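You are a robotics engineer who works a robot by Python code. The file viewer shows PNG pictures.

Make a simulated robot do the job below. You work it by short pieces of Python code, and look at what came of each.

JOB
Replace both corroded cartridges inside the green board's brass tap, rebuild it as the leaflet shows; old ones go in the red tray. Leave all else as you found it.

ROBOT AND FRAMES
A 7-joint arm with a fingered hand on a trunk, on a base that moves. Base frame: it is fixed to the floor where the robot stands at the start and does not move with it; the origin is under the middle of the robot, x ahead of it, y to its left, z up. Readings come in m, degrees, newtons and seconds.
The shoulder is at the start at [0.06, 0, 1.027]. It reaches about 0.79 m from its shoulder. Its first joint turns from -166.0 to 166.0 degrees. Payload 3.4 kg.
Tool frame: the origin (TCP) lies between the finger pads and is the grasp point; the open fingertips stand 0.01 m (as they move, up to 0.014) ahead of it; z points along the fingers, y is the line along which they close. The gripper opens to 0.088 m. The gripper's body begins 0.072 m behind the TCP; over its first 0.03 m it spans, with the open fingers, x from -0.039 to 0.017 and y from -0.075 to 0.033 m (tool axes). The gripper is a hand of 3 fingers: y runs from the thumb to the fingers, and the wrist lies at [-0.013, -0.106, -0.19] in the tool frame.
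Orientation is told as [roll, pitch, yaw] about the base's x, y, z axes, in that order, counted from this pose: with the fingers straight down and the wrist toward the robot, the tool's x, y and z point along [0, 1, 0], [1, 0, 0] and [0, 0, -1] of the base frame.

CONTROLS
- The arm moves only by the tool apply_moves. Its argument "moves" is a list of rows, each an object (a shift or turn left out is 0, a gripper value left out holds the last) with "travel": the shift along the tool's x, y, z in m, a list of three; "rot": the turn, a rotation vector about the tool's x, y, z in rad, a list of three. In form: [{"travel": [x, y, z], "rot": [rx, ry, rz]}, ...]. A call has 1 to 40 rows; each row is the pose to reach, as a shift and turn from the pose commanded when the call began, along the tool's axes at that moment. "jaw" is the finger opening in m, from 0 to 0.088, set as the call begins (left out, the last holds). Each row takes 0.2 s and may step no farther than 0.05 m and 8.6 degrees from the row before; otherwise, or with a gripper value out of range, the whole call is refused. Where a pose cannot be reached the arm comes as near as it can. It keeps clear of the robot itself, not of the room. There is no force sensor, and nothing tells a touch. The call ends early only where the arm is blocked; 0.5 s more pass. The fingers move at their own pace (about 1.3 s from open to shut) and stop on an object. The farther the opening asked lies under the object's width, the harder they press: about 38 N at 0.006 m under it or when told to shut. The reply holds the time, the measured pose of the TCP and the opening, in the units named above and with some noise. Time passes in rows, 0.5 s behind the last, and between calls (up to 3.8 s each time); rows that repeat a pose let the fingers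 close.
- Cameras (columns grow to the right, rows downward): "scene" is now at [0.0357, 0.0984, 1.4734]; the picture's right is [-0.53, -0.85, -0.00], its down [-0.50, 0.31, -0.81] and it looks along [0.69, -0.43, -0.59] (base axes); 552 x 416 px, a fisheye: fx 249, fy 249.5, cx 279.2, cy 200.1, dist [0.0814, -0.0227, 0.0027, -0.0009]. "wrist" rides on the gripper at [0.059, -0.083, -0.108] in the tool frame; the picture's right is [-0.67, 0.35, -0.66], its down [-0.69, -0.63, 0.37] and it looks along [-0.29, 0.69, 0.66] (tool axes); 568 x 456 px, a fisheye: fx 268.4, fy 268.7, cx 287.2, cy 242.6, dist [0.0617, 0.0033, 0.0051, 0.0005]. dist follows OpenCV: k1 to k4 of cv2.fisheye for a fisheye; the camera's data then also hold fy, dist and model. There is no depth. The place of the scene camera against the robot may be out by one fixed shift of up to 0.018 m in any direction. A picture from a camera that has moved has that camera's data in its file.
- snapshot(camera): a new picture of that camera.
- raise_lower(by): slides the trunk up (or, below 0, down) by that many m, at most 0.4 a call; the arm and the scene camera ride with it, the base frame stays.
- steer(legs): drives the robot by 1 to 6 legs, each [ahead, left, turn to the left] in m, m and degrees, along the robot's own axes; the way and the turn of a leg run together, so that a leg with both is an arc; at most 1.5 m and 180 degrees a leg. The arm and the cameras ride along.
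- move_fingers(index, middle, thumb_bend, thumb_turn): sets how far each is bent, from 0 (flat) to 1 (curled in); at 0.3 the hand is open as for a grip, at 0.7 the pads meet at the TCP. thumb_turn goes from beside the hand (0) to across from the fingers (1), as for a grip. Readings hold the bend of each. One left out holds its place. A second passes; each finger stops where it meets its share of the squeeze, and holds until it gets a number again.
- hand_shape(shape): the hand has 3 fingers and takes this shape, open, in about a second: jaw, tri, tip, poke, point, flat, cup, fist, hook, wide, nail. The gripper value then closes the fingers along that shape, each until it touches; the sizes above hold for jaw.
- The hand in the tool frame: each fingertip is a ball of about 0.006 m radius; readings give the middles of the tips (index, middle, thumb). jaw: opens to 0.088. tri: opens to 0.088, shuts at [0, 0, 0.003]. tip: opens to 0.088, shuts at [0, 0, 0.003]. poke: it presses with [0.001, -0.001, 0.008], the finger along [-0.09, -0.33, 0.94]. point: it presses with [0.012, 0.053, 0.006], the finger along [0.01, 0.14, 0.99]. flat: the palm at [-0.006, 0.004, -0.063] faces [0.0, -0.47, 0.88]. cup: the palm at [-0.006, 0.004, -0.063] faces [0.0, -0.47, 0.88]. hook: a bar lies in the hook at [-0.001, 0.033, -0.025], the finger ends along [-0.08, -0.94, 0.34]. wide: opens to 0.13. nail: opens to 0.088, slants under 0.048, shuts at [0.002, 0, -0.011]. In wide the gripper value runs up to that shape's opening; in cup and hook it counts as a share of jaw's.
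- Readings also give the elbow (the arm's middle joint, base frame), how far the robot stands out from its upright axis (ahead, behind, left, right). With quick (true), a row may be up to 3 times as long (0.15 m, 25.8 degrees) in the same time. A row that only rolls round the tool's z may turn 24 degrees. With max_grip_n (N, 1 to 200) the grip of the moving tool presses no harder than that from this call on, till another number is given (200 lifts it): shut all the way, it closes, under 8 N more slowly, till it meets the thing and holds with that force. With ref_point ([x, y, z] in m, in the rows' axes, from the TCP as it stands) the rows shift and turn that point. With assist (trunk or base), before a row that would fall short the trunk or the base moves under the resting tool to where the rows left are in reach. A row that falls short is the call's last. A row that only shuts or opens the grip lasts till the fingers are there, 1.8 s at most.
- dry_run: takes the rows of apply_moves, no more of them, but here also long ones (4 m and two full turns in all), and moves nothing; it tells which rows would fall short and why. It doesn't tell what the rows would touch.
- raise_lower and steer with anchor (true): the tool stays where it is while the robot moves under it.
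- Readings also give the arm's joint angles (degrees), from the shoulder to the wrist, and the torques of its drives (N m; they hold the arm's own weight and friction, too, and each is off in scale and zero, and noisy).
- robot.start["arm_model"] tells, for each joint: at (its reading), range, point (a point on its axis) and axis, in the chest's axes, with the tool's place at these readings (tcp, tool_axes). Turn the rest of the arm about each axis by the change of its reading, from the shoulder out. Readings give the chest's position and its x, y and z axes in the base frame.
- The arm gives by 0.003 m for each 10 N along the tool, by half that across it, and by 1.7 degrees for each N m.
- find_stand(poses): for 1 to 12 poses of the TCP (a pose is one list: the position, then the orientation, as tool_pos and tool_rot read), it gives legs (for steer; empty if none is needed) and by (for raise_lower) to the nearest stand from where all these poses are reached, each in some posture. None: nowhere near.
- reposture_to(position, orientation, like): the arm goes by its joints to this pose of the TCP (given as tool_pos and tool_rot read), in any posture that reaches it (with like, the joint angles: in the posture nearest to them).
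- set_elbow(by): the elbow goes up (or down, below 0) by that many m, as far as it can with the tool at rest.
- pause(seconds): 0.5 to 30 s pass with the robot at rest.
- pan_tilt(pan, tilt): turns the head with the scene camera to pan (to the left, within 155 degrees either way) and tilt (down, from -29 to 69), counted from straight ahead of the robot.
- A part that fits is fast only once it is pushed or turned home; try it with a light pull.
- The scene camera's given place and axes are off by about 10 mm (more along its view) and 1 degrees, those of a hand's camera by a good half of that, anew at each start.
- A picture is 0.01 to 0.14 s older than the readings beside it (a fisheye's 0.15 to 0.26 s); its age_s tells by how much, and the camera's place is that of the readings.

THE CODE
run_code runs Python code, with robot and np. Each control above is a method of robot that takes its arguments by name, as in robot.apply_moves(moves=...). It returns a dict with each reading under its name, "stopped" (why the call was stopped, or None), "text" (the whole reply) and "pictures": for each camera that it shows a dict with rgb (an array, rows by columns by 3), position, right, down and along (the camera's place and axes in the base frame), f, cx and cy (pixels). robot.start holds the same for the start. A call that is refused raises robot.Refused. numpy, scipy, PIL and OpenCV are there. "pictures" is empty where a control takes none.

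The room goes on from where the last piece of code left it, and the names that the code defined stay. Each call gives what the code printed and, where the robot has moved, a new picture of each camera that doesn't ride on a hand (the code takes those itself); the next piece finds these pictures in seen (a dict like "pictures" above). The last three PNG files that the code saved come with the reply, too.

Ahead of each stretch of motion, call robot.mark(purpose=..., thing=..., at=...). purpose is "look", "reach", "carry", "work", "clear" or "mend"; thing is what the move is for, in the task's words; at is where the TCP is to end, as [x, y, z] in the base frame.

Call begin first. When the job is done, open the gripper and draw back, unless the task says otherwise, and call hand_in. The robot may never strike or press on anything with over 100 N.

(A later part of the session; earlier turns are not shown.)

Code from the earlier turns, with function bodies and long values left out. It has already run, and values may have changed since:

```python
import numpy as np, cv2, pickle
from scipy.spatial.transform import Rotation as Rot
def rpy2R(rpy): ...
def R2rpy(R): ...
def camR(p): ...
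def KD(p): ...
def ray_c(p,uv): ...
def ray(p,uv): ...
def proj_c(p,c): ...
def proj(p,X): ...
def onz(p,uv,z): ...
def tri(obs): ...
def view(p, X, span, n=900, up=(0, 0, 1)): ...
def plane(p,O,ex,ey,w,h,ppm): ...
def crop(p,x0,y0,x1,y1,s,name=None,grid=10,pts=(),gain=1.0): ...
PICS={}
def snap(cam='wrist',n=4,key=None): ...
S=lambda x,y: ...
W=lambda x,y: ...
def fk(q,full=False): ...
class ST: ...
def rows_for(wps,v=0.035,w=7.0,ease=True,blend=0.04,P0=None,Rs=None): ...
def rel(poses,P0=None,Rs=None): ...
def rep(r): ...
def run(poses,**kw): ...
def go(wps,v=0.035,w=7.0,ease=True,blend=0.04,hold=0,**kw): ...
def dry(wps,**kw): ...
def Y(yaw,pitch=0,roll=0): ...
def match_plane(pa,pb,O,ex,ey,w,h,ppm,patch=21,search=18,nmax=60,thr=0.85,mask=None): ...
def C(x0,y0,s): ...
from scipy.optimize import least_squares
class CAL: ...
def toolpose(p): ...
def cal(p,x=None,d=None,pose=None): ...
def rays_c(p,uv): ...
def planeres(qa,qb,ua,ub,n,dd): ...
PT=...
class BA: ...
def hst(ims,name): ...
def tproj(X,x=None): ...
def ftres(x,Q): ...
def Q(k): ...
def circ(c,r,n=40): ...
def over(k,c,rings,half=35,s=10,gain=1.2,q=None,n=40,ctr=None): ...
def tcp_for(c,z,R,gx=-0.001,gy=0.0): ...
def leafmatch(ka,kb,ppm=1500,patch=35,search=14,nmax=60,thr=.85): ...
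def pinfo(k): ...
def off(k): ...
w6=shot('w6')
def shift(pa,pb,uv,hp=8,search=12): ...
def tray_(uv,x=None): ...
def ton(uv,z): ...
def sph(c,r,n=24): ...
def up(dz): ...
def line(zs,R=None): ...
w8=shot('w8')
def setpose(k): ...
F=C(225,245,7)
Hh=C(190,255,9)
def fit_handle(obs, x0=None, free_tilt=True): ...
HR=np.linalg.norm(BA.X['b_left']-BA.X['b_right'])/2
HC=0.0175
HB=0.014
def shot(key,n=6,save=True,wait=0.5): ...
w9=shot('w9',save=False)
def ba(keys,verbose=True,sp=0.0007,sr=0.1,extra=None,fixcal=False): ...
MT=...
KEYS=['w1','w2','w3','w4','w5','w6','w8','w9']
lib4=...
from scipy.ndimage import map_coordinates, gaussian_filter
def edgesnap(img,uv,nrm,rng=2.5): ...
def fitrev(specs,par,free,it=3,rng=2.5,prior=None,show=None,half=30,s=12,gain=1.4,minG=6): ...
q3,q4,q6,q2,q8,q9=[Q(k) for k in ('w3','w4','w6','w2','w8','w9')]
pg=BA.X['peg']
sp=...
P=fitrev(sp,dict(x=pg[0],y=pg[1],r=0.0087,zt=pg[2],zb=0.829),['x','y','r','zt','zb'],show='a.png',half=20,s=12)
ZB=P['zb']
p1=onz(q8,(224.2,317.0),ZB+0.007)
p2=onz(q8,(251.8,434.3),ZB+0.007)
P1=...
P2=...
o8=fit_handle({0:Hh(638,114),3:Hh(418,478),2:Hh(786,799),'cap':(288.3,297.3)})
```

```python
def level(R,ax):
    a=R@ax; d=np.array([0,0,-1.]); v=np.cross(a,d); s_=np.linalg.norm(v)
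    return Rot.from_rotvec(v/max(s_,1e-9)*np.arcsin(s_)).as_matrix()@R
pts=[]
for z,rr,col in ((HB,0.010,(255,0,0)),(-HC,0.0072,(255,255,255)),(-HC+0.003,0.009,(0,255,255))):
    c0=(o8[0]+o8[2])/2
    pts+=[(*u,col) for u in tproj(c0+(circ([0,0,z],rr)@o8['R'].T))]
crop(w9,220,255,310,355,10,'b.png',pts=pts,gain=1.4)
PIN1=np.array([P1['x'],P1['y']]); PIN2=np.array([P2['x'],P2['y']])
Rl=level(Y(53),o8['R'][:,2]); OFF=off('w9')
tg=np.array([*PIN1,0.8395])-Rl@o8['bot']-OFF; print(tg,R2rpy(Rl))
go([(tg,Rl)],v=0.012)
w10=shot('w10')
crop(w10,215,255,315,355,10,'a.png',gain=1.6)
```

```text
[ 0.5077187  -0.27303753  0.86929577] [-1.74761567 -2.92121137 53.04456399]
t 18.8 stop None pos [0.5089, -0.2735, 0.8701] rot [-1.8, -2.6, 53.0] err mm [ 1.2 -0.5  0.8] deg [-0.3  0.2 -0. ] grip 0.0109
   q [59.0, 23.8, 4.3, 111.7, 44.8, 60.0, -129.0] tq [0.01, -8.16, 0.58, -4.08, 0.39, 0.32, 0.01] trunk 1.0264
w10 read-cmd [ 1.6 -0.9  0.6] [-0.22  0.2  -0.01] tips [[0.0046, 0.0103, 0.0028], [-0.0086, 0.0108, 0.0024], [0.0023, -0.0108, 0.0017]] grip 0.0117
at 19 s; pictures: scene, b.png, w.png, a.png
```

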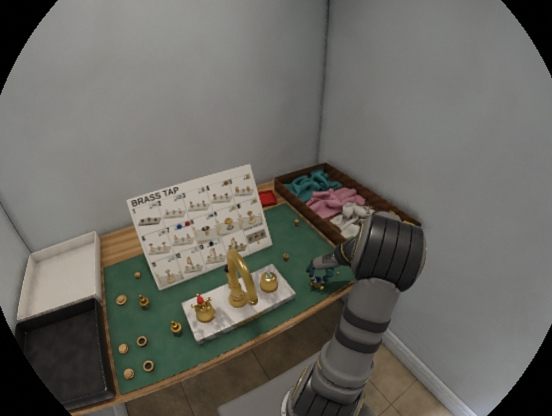

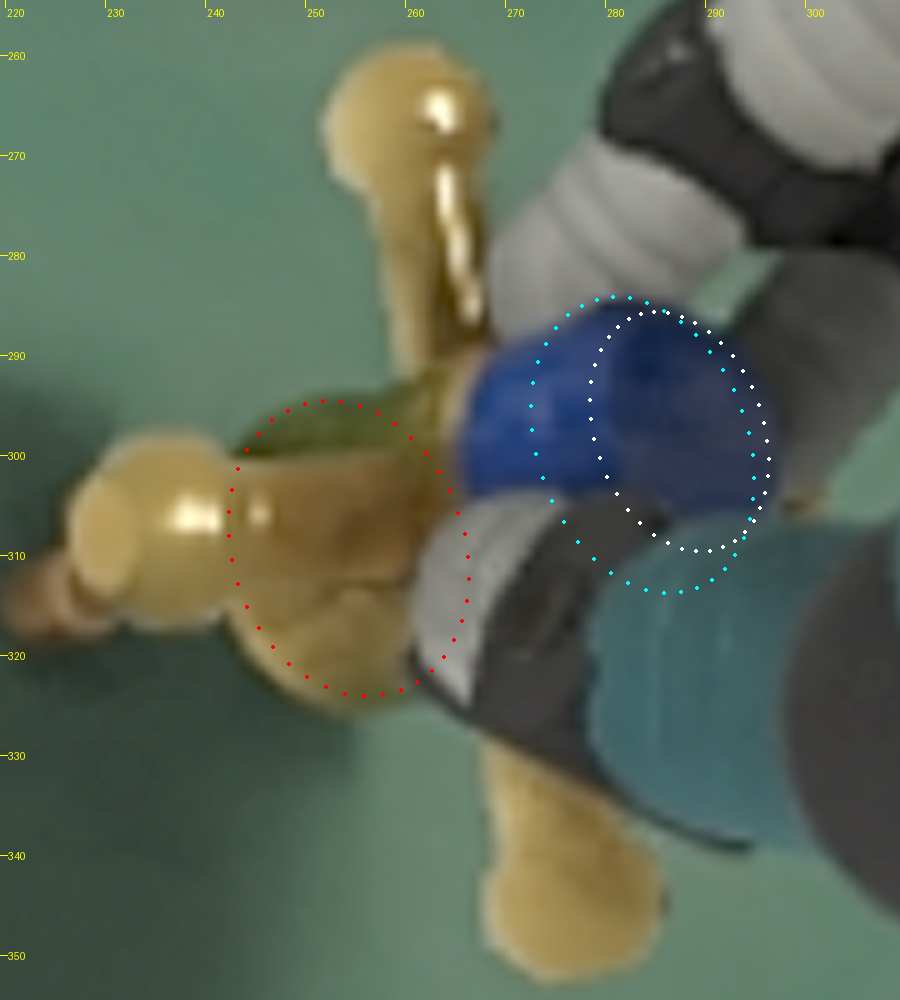

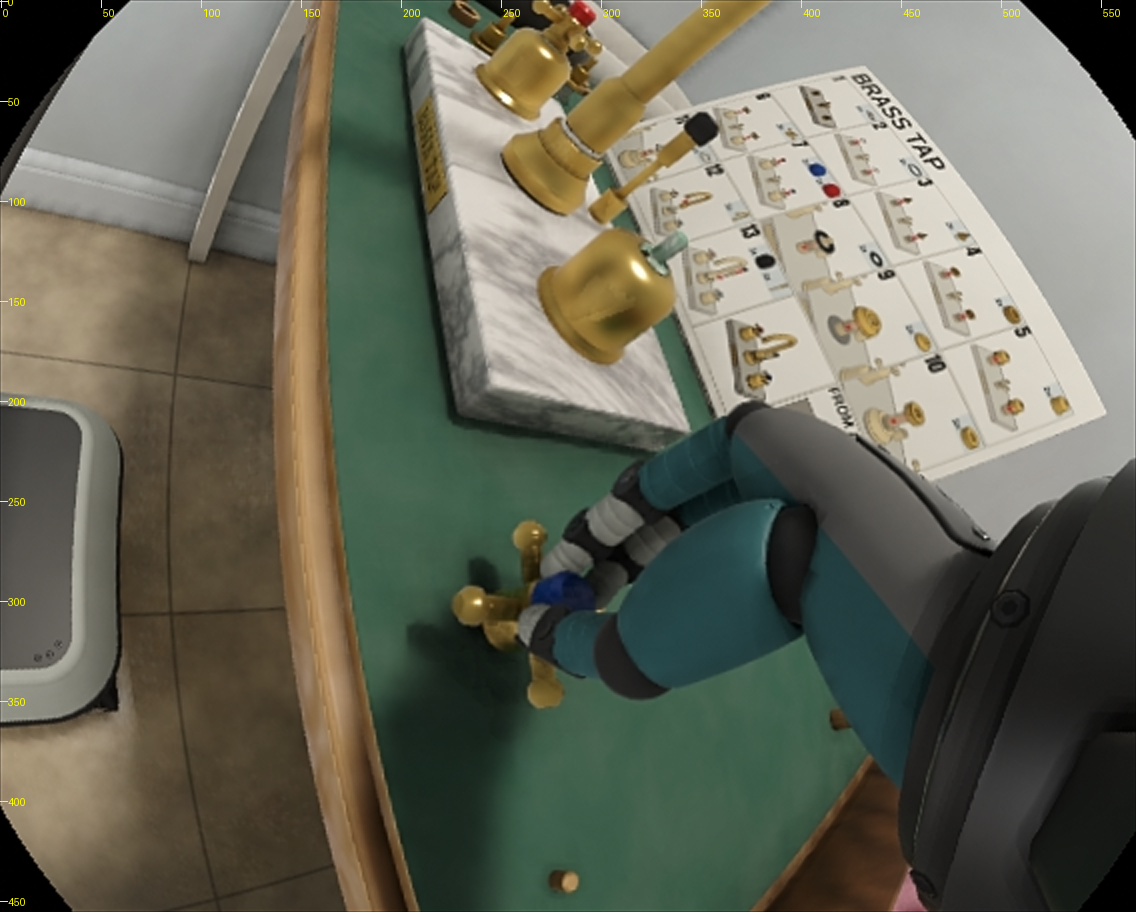

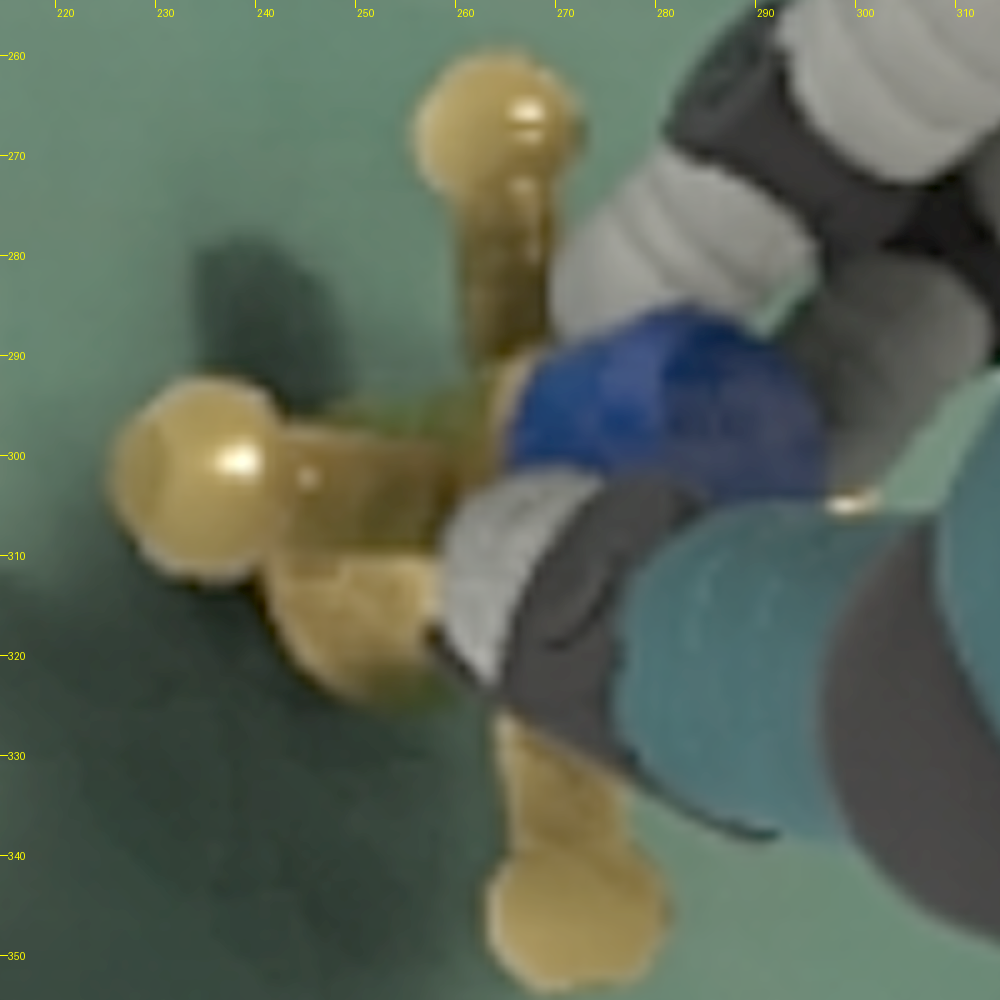

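```python
def localize(k,refs,fix=True,verbose=True):
    # refine pose of picture k against the leaflet as seen in settled reference pictures
    res=[]
    for it in range(2):
        res=[]
        for a in refs:
            m=leafmatch(a,k)
            if len(m)>=4: res.append((Q(a),np.array([x[0] for x in m]),np.array([x[1] for x in m]),a,m))
        nn,dd=BA.leaf
        def f(d):
            q=cal(PICS[k],d=d)
            return np.concatenate([planeres(qa,q,ua,ub,nn,dd).ravel()/0.5 for qa,ua,ub,_,_ in res]+[d[:3]/0.001,d[3:]/np.radians(0.12)])
        s=least_squares(f,BA.d.get(k,np.zeros(6)),loss='soft_l1',x_scale=1e-3); BA.d[k]=s.x
    for qa,ua,ub,a,m in res:
        if not any(x[0]==a and x[1]==k for x in MT): MT.append((a,k,'L',m))
    if verbose: print(k,'n',[len(x[1]) for x in res],'d',np.round(s.x[:3]*1e3,1),np.round(np.degrees(s.x[3:]),2),'off',np.round(off(k)*1e3,1),'rms',round(float(np.sqrt(np.mean(s.fun**2))*.5),2))
    return Q(k)
q10=localize('w10',['w9','w2'])
I=C(215,255,10)
o10=fit_handle({0:I(498,132),3:I(205,478),2:I(578,912),'cap':(288.3,297.8)})
def wpose(q,o):
    ax=q['tR']@o['R'][:,2]; print('bot',np.round(q['tP']+q['tR']@o['bot'],4),'axis tilt deg',np.round(np.degrees(ax[:2]),1),'arm az',np.round(np.degrees(np.arctan2(*(q['tR']@o['R'][:,0])[[1,0]])),1))
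wpose(q10,o10); print(PIN1)
pts=[(*u,(255,0,0)) for u in tproj((o10[0]+o10[2])/2+(circ([0,0,HB],0.0103)@o10['R'].T))]+[(*u,(255,255,255)) for z in (ZB,0.835) for u in proj(q10,circ([*PIN1,z],0.0034,20))]
crop(w10,215,255,315,355,10,'a.png',gain=1.6,pts=pts)
```

```text
w10 n [60, 60] d [-0.8  0.2  0.1] [ 0.05 -0.02  0.05] off [ 0.8 -0.7  0.7] rms 0.09
centre [-1.2  0.3 15.4] +- [0.3 0.4 0.6] tilt,yaw [ 3.5  2.9 54.3] +- [0.6 0.7 0.4] res [-0.2  0.  -0.3 -0.4  0.4 -0.2  0.   1.2  0.4  0.3] bot [-0.5 -0.5 29.4]
bot [ 0.5101 -0.2738  0.8406] axis tilt deg [-1.5  0. ] arm az 88.7
[ 0.5131209  -0.27289492]
at 19 s; pictures: a.png
```

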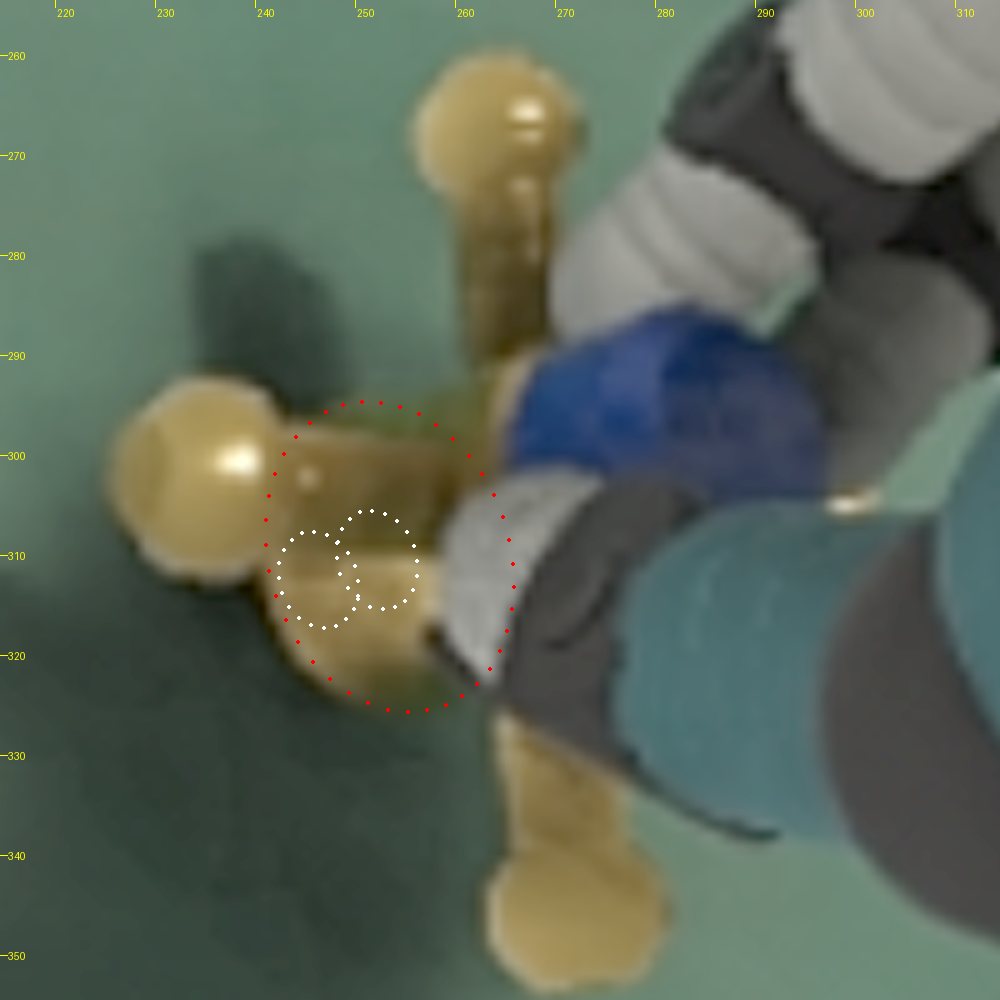

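```python
P0=ST.P.copy()
ps=[(P0+np.array(d)*1e-3,ST.R) for d in [(1.3,0.4,-1.5),(2.6,0.8,-3.5),(2.8,0.9,-5.5),(2.8,0.9,-8),(2.8,0.9,-10.5)]]
run(ps)
w11=shot('w11',save=False)
crop(w11,215,255,315,355,10,'a.png',gain=1.6)
```

```text
t 21.0 stop None pos [0.5105, -0.2726, 0.8649] rot [-2.0, -2.6, 53.0] err mm [-0.  -0.5  6.1] deg [-0.4 -0.  -0.1] grip 0.0005
   q [58.8, 24.7, 4.5, 111.4, 45.1, 59.1, -129.3] tq [-0.46, -2.39, -0.07, -1.34, -0.6, -1.42, -0.17] trunk 1.0265
w11 read-cmd [ 0.3 -0.5  5.6] [-0.33 -0.   -0.01] tips [[0.0049, 0.0031, 0.0041], [-0.0098, 0.0072, 0.0037], [0.0012, -0.0045, 0.0013]] grip 0.0005
at 21 s; pictures: scene, a.png
```

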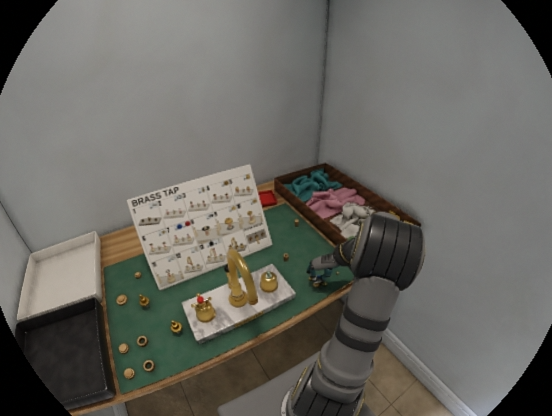

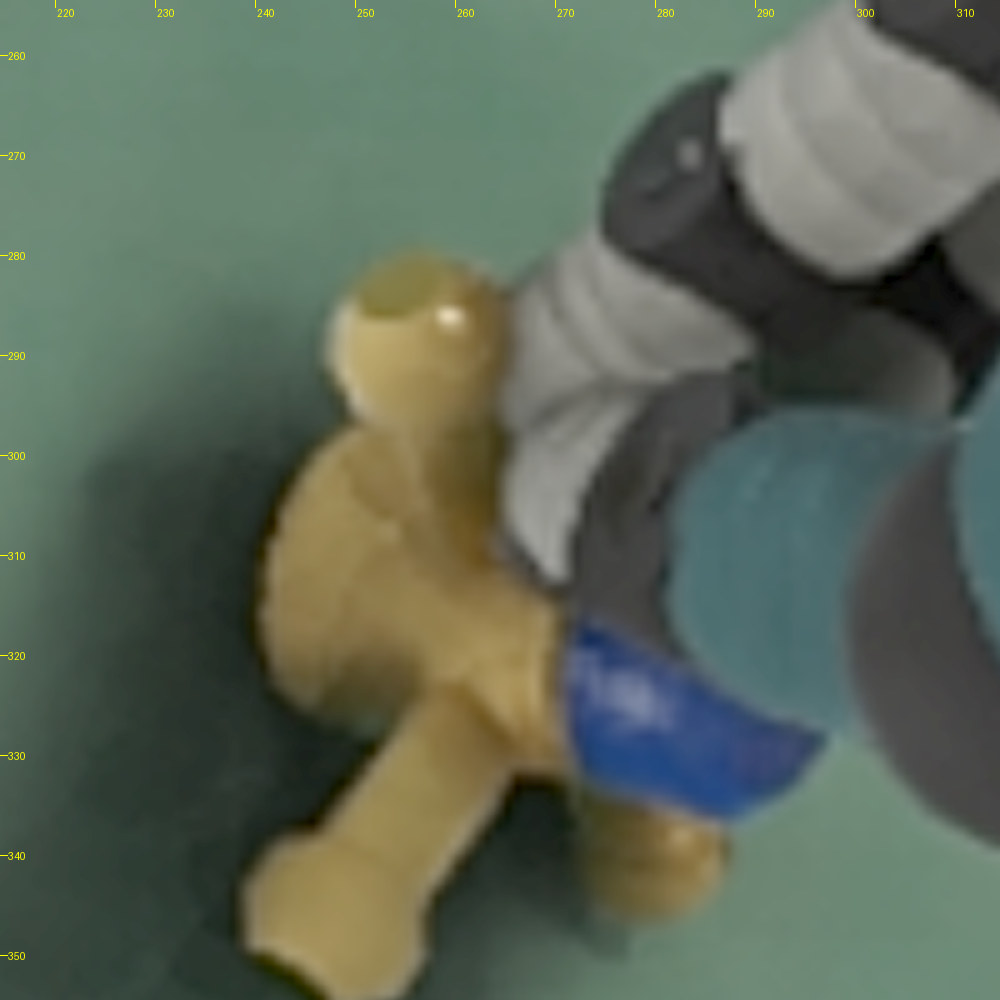

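```python
s2=snap('scene',6,'s2')
crop(s2,295,250,345,300,16,'b.png',gain=1.6)
crop(w11,205,240,335,380,8,'a.png',gain=1.5)
q11=localize('w11',['w9','w2'])
```

```text
w11 n [60, 60] d [-0.1 -0.   0.8] [-0.02 -0.04 -0.01] off [ 0.3 -0.6  6.3] rms 0.06
at 21 s; pictures: b.png, a.png
```

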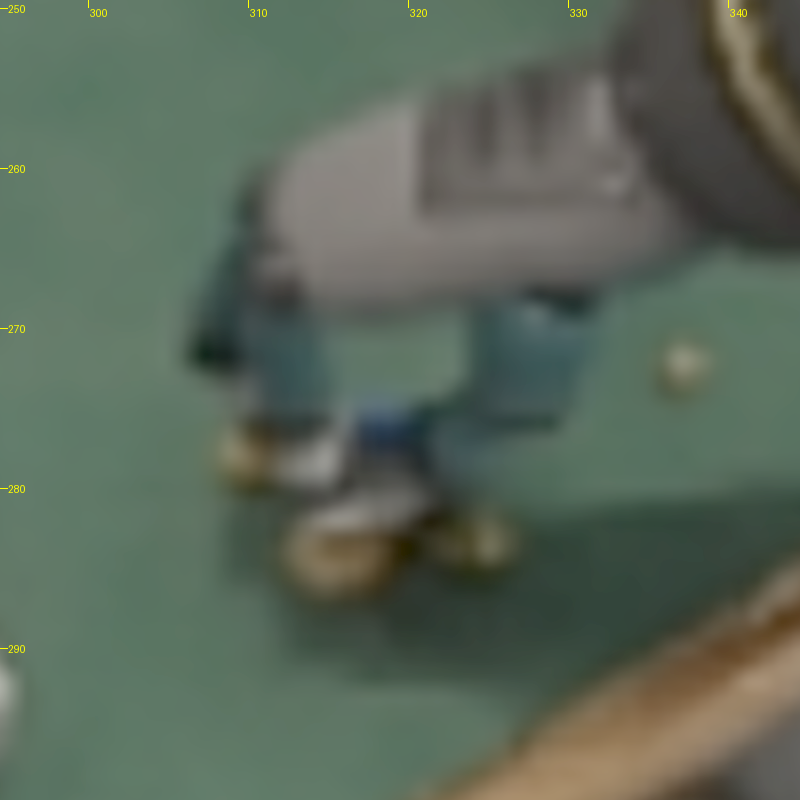

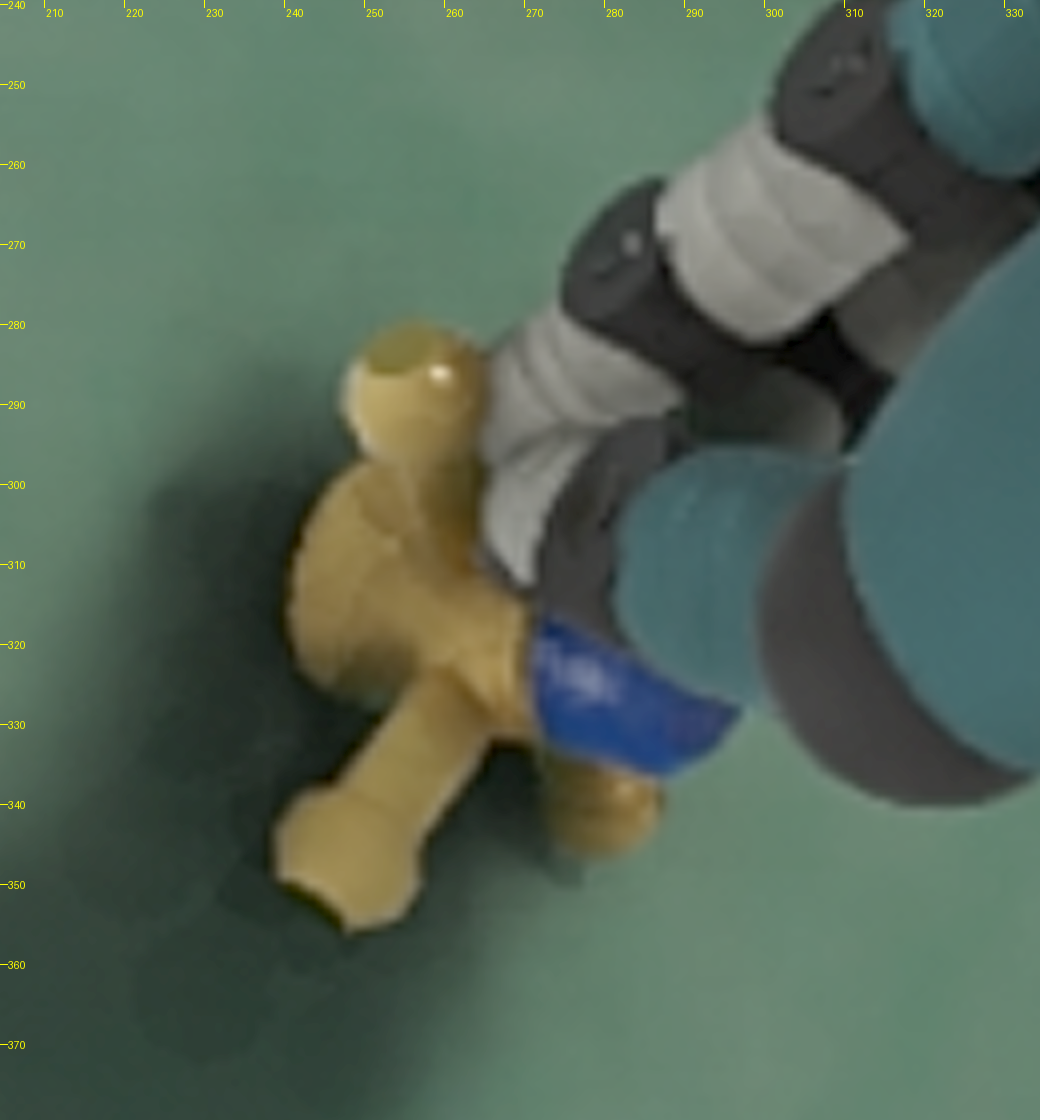

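```python
robot.mark(purpose='mend',thing='blue handle',at=[0.511,-0.272,0.885])
run(line([0.003,0.006,0.008,0.010,0.013,0.017,0.022,0.027]))
w12=shot('w12',save=False)
crop(w12,185,250,315,380,8,'a.png',gain=1.5)
```

```text
t 23.5 stop None pos [0.5123, -0.2723, 0.8848] rot [-1.7, -2.7, 53.1] err mm [ 1.8 -0.2 -1. ] deg [-0.1  0.2  0.1] grip 0.0
   q [58.6, 21.9, 4.2, 110.9, 44.1, 61.7, -126.7] tq [0.25, -8.38, 0.46, -3.95, 0.33, 0.34, 0.02] trunk 1.0272
w12 read-cmd [ 1.8 -0.2 -0.9] [-0.11  0.19  0.01] tips [[0.0063, 0.0021, 0.0031], [-0.0087, 0.0028, 0.0024], [-0.0002, -0.0021, 0.0014]] grip 0.0
at 24 s; pictures: scene, a.png
```

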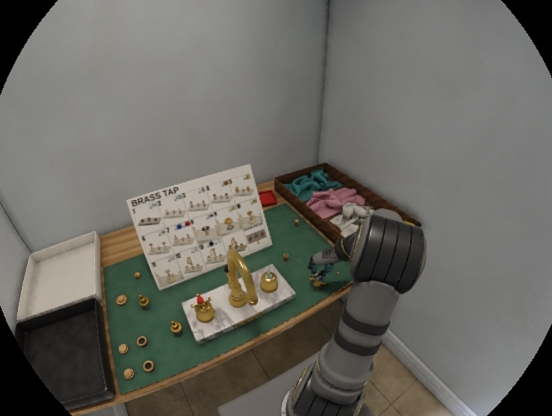

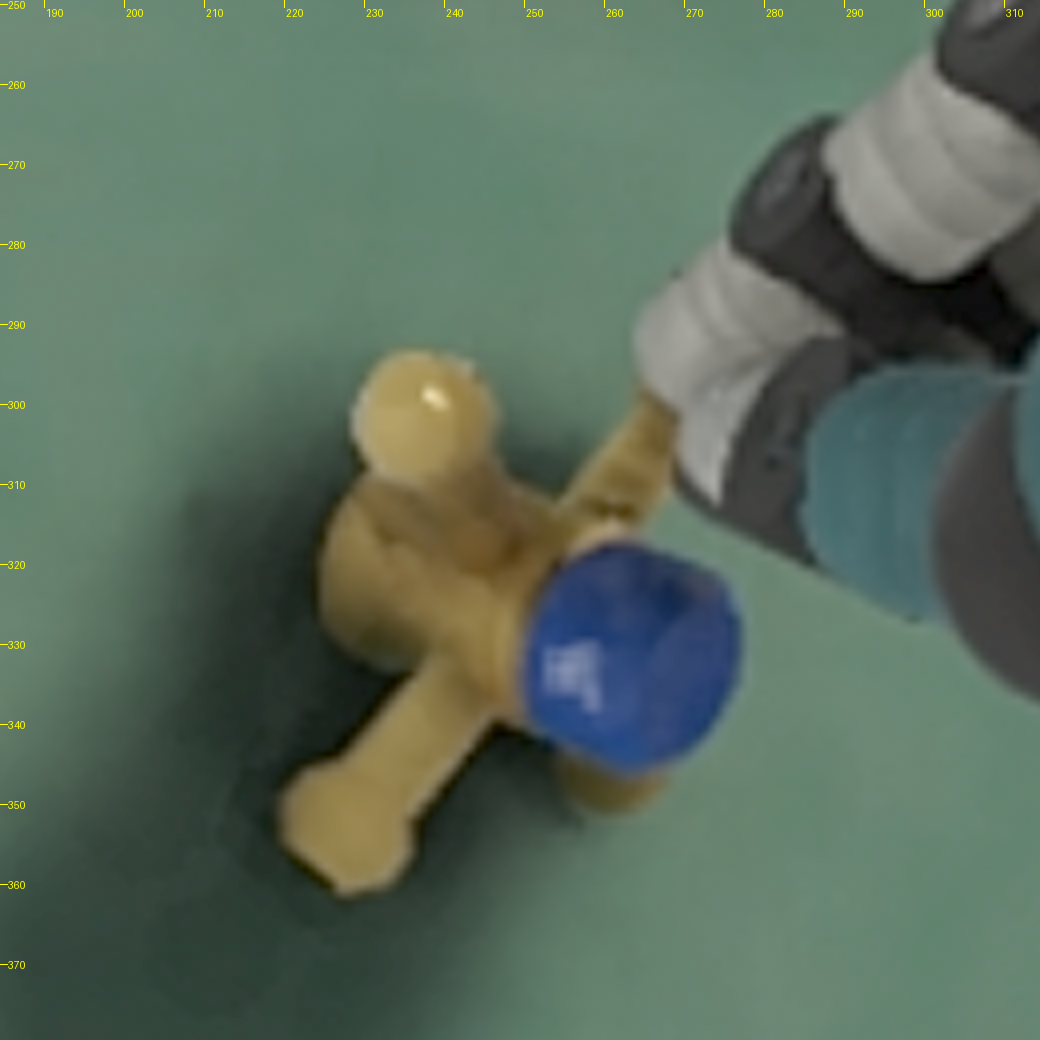

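```python
q12=localize('w12',['w9','w2'])
def hpts(x):
    Rm=Rot.from_rotvec([x[3],x[4],0]).as_matrix()@Rot.from_rotvec([0,0,x[5]]).as_matrix(); o={}
    for i in range(4): o[i]=x[:3]+Rm@np.array([np.cos(i*np.pi/2),np.sin(i*np.pi/2),0])*HR
    o['cap']=x[:3]+Rm@np.array([0,0,HC]); o['bot']=x[:3]+Rm@np.array([0,0,-HB]); o['R']=Rm; o['c']=x[:3]
    return o
def fit_hw(obs,x0,prior=None):
    def f(x):
        o=hpts(x); out=[(proj(q,o[k])-uv)/sg for q,k,uv,sg in obs]
        if prior: out.append(np.array(prior(x,o)))
        return np.concatenate(out)
    s=least_squares(f,x0,x_scale=[1e-3]*3+[0.03]*3); sd=np.sqrt(np.diag(np.linalg.inv(s.jac.T@s.jac))); o=hpts(s.x); o['x']=s.x
    print('c',np.round(s.x[:3],4),'+-',np.round(sd[:3]*1e3,1),'ang',np.round(np.degrees(s.x[3:]),1),'+-',np.round(np.degrees(sd[3:]),1),'res',np.round(s.fun,1))
    print({k:np.round(o[k],4).tolist() for k in (0,1,2,3,'cap','bot')},'axis',np.round(o['R'][:,2],3))
    return o
def hdraw(q,o,**kw):
    pts=[]
    for z,rr,col in ((-HB,0.0103,(255,0,0)),(HC,0.0072,(255,255,255)),(HC-0.003,0.009,(0,255,255)),(HC-0.010,0.009,(0,255,255))):
        pts+=[(*u,col) for u in proj(q,o['c']+(circ([0,0,z],rr)@o['R'].T))]
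    for i in range(4):
        a=o[i]-q['position']; a/=np.linalg.norm(a); e1=np.cross(a,[0,0,1]); e1/=np.linalg.norm(e1); e2=np.cross(a,e1)
        pts+=[(*proj(q,o[i]+0.0055*(np.cos(t)*e1+np.sin(t)*e2)),(255,0,255)) for t in np.linspace(0,6.28,24)]
    u=proj(q,o['c']).round(); return crop(q,u[0]-55,u[1]-55,u[0]+55,u[1]+55,7,pts=pts+list(kw.get('pts',[])),gain=1.5)
obs=[(q12,0,(237.4,301.7),.4),(q12,1,(227.8,352.5),.4),(q12,2,(261,344),.6),(q12,'cap',(269.8,332),1.0)]
oh=fit_hw(obs,np.array([0.513,-0.28,0.85,0.4,0.2,2.4]))
obs11=[(q11,0,(256.5,289),.4),(q11,1,(248,346.5),.4),(q11,2,(279.7,339),.4)]
oh2=fit_hw(obs+obs11,oh['x'])
hst([hdraw(q12,oh2,pts=[(*u,(0,0,0)) for z in (ZB,0.835) for u in proj(q12,circ([*PIN1,z],0.0034,20))]),hdraw(q11,oh2)],'a.png')
```

```text
w12 n [60, 60] d [-0.5 -0.7  0.5] [-0.04 -0.06  0.05] off [ 1.3 -0.9 -0.4] rms 0.1
c [ 0.5191 -0.2807  0.8428] +- [1.2 0.3 1.7] ang [ 28.5  14.5 140. ] +- [1.  1.1 0.7] res [-0.4 -0.3  0.5 -0.2 -0.3 -0.   0.1  1.4]
{0: [0.5017, -0.2678, 0.8548], 1: [0.5025, -0.2983, 0.8377], 2: [0.5364, -0.2935, 0.8307], 3: [0.5356, -0.263, 0.8479], 'cap': [0.5233, -0.2889, 0.8576], 'bot': [0.5157, -0.2741, 0.8309]} axis [ 0.24  -0.472  0.849]
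c [ 0.5184 -0.2795  0.8436] +- [0.7 0.2 0.9] ang [ 26.6  14.7 139.7] +- [0.6 0.6 0.4] res [-2.1 -6.6  0.8 -4.  -0.2 -1.9  0.1 -1.3  2.4  6.  -1.3  4.3  0.3  1.1]
{0: [0.501, -0.2663, 0.8552], 1: [0.5018, -0.2973, 0.8391], 2: [0.5357, -0.2927, 0.8319], 3: [0.5349, -0.2617, 0.848], 'cap': [0.5226, -0.2873, 0.8587], 'bot': [0.5149, -0.2734, 0.8315]} axis [ 0.244 -0.442  0.863]
at 24 s; pictures: a.png
```

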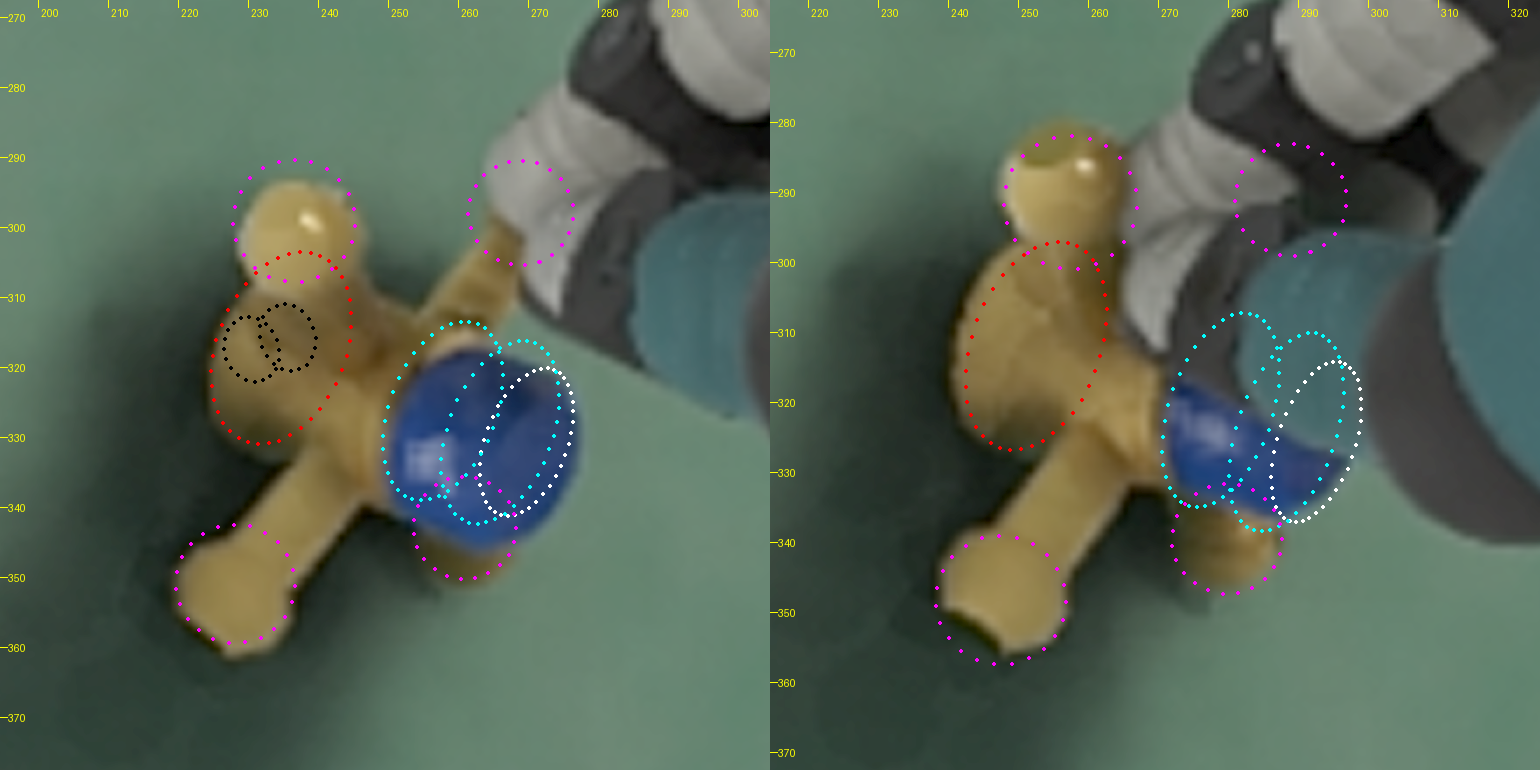

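```python
oh=fit_hw(obs,oh['x'],prior=lambda x,o:[(o[2][2]-(ZB+0.0053))/0.0004])
def grip_frame(o,i,j):
    z=-o['R'][:,2]; y=(o[i]+o[j])/2-o['c']; y/=np.linalg.norm(y); return np.stack([np.cross(y,z),y,z],1)
Rg=grip_frame(oh,2,3); print(R2rpy(Rg))
OFF=np.array([0.001,-0.0007,0.0])
pre=oh['c']-Rg@np.array([-0.001,0,0.042])-OFF
dry([(pre,Rg),(oh['c'],Rg)])
robot.mark(purpose='mend',thing='blue handle',at=[float(v) for v in oh['c']])
go([(up(0.008)+np.array([0.005,-0.012,0]),Rot.from_matrix([ST.R,Rg]).mean().as_matrix()),(pre,Rg)],jaw=0.036,max_grip_n=12)
w13=shot('w13'); q13=localize('w13',['w9','w2'])
hdraw(q13,oh).save('a.png')
```

```text
c [ 0.5172 -0.281   0.8456] +- [0.5 0.2 0.5] ang [ 29.3  14.6 140.5] +- [0.9 1.  0.6] res [-0.2 -1.  -0.1  0.7  0.3 -0.5  0.7  1.6 -0.4]
{0: [0.4997, -0.2684, 0.8577], 1: [0.5008, -0.2986, 0.8401], 2: [0.5347, -0.2935, 0.8334], 3: [0.5336, -0.2633, 0.851], 'cap': [0.5214, -0.2894, 0.8603], 'bot': [0.5138, -0.2742, 0.8338]} axis [ 0.241 -0.483  0.842]
[30.92305234 11.13354361  8.61035061]
every row is in reach
fingertips at the last pose, as now bent (base frame): [[0.519, -0.274, 0.845], [0.521, -0.287, 0.838], [0.516, -0.281, 0.844]]
t 26.5 stop None pos [0.528, -0.3006, 0.8815] rot [31.0, 11.0, 8.8] err mm [ 1.7 -0.9  0.1] deg [ 0.1 -0.1  0.2] grip 0.0357
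   q [53.5, 33.5, -4.7, 96.0, 44.6, 66.5, -69.3] tq [0.22, -9.55, 0.05, -4.2, 0.42, 0.26, 0.02] trunk 1.0272
w13 read-cmd [ 2.2 -0.8  0.2] [ 0.18 -0.14  0.17] tips [[0.0048, 0.0238, 0.0032], [-0.0092, 0.0238, 0.0031], [-0.0001, -0.025, 0.0032]] grip 0.0357
w13 n [39, 49] d [-0.2 -1.   1. ] [ 0.08 -0.16 -0.11] off [ 2.  -1.8  1.2] rms 0.17
at 27 s; pictures: scene, w.png, a.png
```

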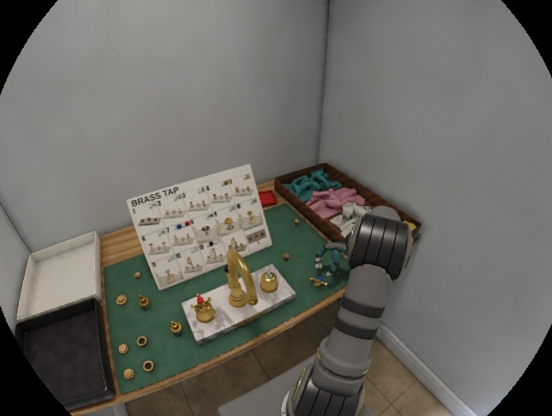

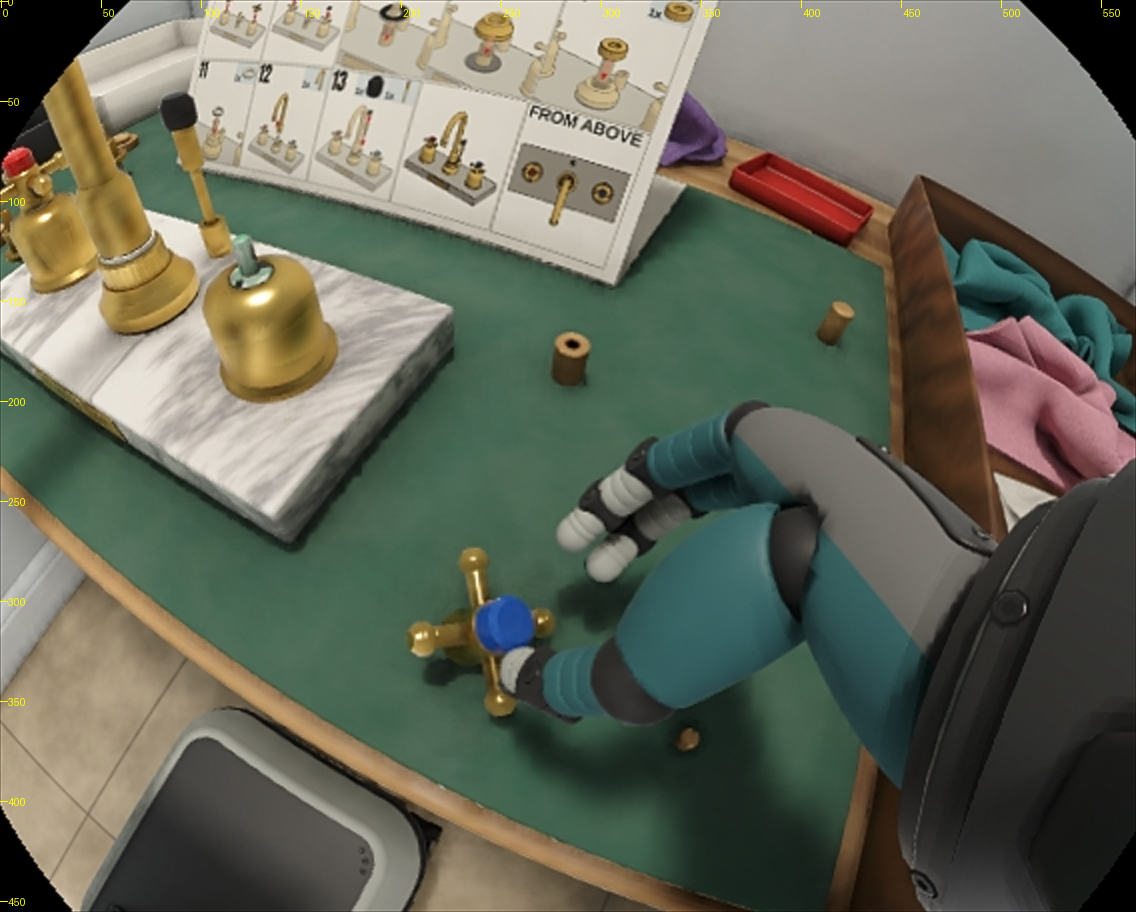

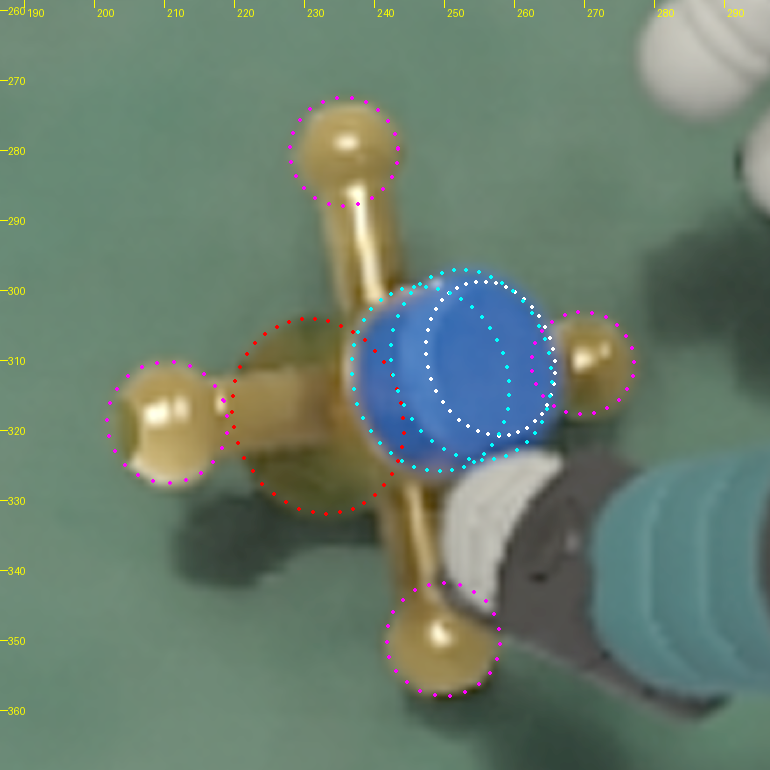

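```python
J=lambda x,y:(190-3.5+ (x+.5)/7-.5, 0)
u=proj(q13,oh['c']).round(); J=C(u[0]-55,u[1]-55,7)
PT['h0']={'w12':(237.4,301.7),'w13':J(169,423)}; PT['h1']={'w12':(227.8,352.5),'w13':J(442,640)}
PT['peg']['w13']=W(571.5,344)
KEYS=['w1','w2','w3','w4','w5','w6','w8','w9','w10','w12','w13']
for n in ('pin1','pin2'): PT[n].pop('w1',None)
PT['pin2']['w13']=W(689,738)
ba(KEYS,extra=ftres)
q12,q13=Q('w12'),Q('w13')
obs=[(q12,0,(237.4,301.7),.4),(q12,1,(227.8,352.5),.4),(q12,2,(261,344),.6),(q12,'cap',(269.8,332),1.0),(q13,0,J(169,423),.4),(q13,1,J(442,640),.4),(q13,2,J(584,362),.4),(q13,3,J(345,153),.4)]
oh=fit_hw(obs,oh['x'])
Rg=grip_frame(oh,2,3); print(R2rpy(Rg))
for t in w13['rd']['fingertips']: print(oh['c']+Rg@(np.array(t)+[0.001,0,0]))
sp=[]
for q in (Q('w2'),Q('w4'),Q('w6'),q13): sp+=[(q,'r','zt',(0,350)),(q,'r','zb',(-70,70))]
pg=BA.X['peg']; P=fitrev(sp,dict(x=pg[0],y=pg[1],r=0.0087,zt=pg[2],zb=pg[2]-0.021),['x','y','r','zt','zb'],show='a.png',half=20,s=10)
```

```text
t mm [ 2.84 -1.91 -5.99] +- [0.71 0.75 1.07] r deg [-0.27  0.54 -0.46] +- [0.12 0.16 0.2 ] slab 0.853
{'w1w2L': 0.3, 'w1w3L': 0.36, 'w2w3L': 0.24, 'w3w4L': 0.23, 'w2w4L': 0.16, 'w4w5L': 0.19, 'w4w8L': 0.25, 'w2w8L': 0.17, 'w4w6L': 0.35, 'w6w9L': 0.18, 'w2w9L': 0.16, 'w2w6L': 0.25, 'w9w10L': 0.14, 'w2w10L': 0.33, 'w9w12L': 0.31, 'w2w12L': 0.19, 'w9w13L': 0.48, 'w2w13L': 0.32, 'b_left': 0.27, 'b_back': 0.38, 'b_right': 0.7, 'slabBR': 0.54, 'peg': 0.4, 'b_front': 0.11, 'pin2': 0.22, 'h0': 0.03, 'h1': 0.1, 'extra': 0.62, 'pose': 0.45, 'prior': 0.71}
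w1 [ 3.43 -2.95 -1.  ] [0.03 0.11 0.  ] vs cmd 
w2 [-2.45  0.37  2.45] [ 0.02  0.04 -0.01] vs cmd [-2.7 -0.8  2.2]
w3 [0.65 0.75 0.61] [-0.1  -0.33 -0.19] vs cmd [ 1.   0.7 -0.2]
w4 [-0.2   0.01 -0.34] [-0.06 -0.09 -0.06] vs cmd [1.7 0.9 0.8]
w5 [1.48 0.53 3.25] [ 0.05 -0.04  0.05] vs cmd [2.3 0.1 2.9]
w6 [-0.11  0.1  -0.47] [-0.02  0.05  0.01] vs cmd [2.2 0.5 0.6]
w8 [1.81 2.26 3.22] [ 0.08  0.   -0.01] vs cmd [3.3 1.5 4.5]
w9 [ 0.29  0.21 -0.11] [ 0.01  0.03 -0.  ] vs cmd [ 1.7 -0.5  1.3]
w10 [-0.37  0.47 -0.06] [ 0.05 -0.    0.03] vs cmd [ 1.2 -0.4  0.5]
w12 [-0.12 -0.45  0.31] [-0.05 -0.03  0.03] vs cmd [ 1.6 -0.6 -0.6]
w13 [ 0.13 -0.42  0.03] [ 0.02 -0.02 -0.04] vs cmd [ 2.3 -1.2  0.3]
b_left [ 0.554  -0.1065  0.9176]
b_back [ 0.5817 -0.1269  0.9182]
b_right [ 0.5612 -0.1546  0.9172]
slabBR [ 0.6335 -0.1731  0.856 ]
peg [ 0.6538 -0.2307  0.8492]
b_front [ 0.5357 -0.1331  0.9127]
pin2 [ 0.5259 -0.361   0.8361]
h0 [ 0.4998 -0.2685  0.8581]
h1 [ 0.5008 -0.2981  0.8408]
c [ 0.5174 -0.2806  0.8454] +- [0.2 0.1 0.5] ang [ 29.5  15.1 140.8] +- [0.7 0.6 0.3] res [-0.5 -0.8 -0.7  1.  -0.2 -0.5  0.5  1.8 -0.4 -0.6  1.  -0.  -0.2  0.4
 -0.2 -1. ]
{0: [0.4999, -0.2682, 0.8578], 1: [0.5011, -0.2983, 0.84], 2: [0.5349, -0.2929, 0.833], 3: [0.5338, -0.2629, 0.8508], 'cap': [0.5218, -0.2891, 0.86], 'bot': [0.5139, -0.2738, 0.8337]} axis [ 0.249 -0.486  0.838]
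[31.28867275 11.43279748  9.00667118]
[ 0.53947711 -0.27037264  0.84094465]
[ 0.53995145 -0.28246325  0.83390178]
[ 0.49239249 -0.28207535  0.84812339]
{'x': '0.6538+-0.08', 'y': '-0.2307+-0.05', 'r': '0.0085+-0.03', 'zt': '0.8492+-0.10', 'zb': '0.8281+-0.14'} rms 0.19
at 27 s; pictures: a.png
```

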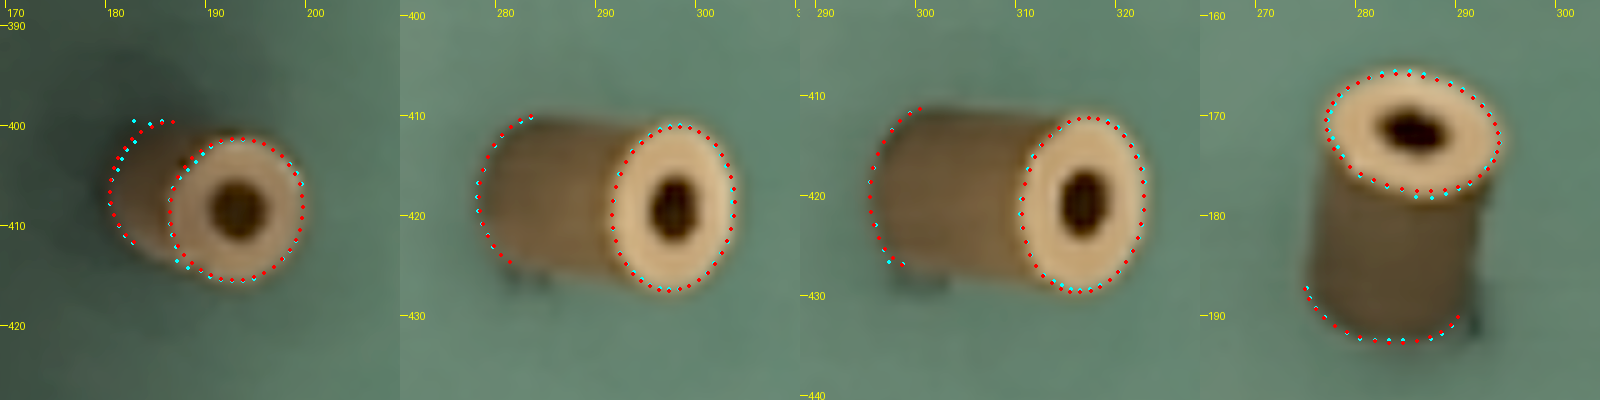

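```python
OFF=off('w13')
G=oh['c']-Rg@np.array([-0.0015,-0.0015,0.0005])-OFF
go([(G,Rg)],v=0.012)
r=run([(G,Rg)],jaw=0.0,max_grip_n=12)
w14=shot('w14',save=False,wait=0); w14['settled']=True
crop(w14,215,240,335,370,8,'a.png',gain=1.4)
```

```text
t 28.7 stop None pos [0.5165, -0.28, 0.8477] rot [31.3, 11.2, 8.9] err mm [-0.1 -1.9  1.7] deg [ 0.  -0.2 -0.1] grip 0.0356
   q [53.4, 34.1, -3.5, 102.6, 46.8, 60.7, -73.9] tq [0.24, -9.0, 0.08, -2.86, 0.03, 0.21, -0.06] trunk 1.0273
t 30.2 stop None pos [0.5174, -0.2782, 0.8481] rot [31.4, 11.3, 8.9] err mm [ 0.8 -0.1  2.1] deg [ 0.1 -0.1 -0.1] grip 0.0164
   q [53.4, 34.2, -3.5, 102.7, 46.7, 60.7, -73.8] tq [-0.26, -9.55, 0.49, -4.13, 0.41, 0.39, 0.04] trunk 1.0272
w14 read-cmd [ 1.1 -1.   1.7] [ 0.16 -0.1  -0.12] tips [[0.0059, 0.0127, 0.0029], [-0.0086, 0.0129, 0.003], [0.0002, -0.0125, 0.0017]] grip 0.0164
at 30 s; pictures: scene, a.png
```

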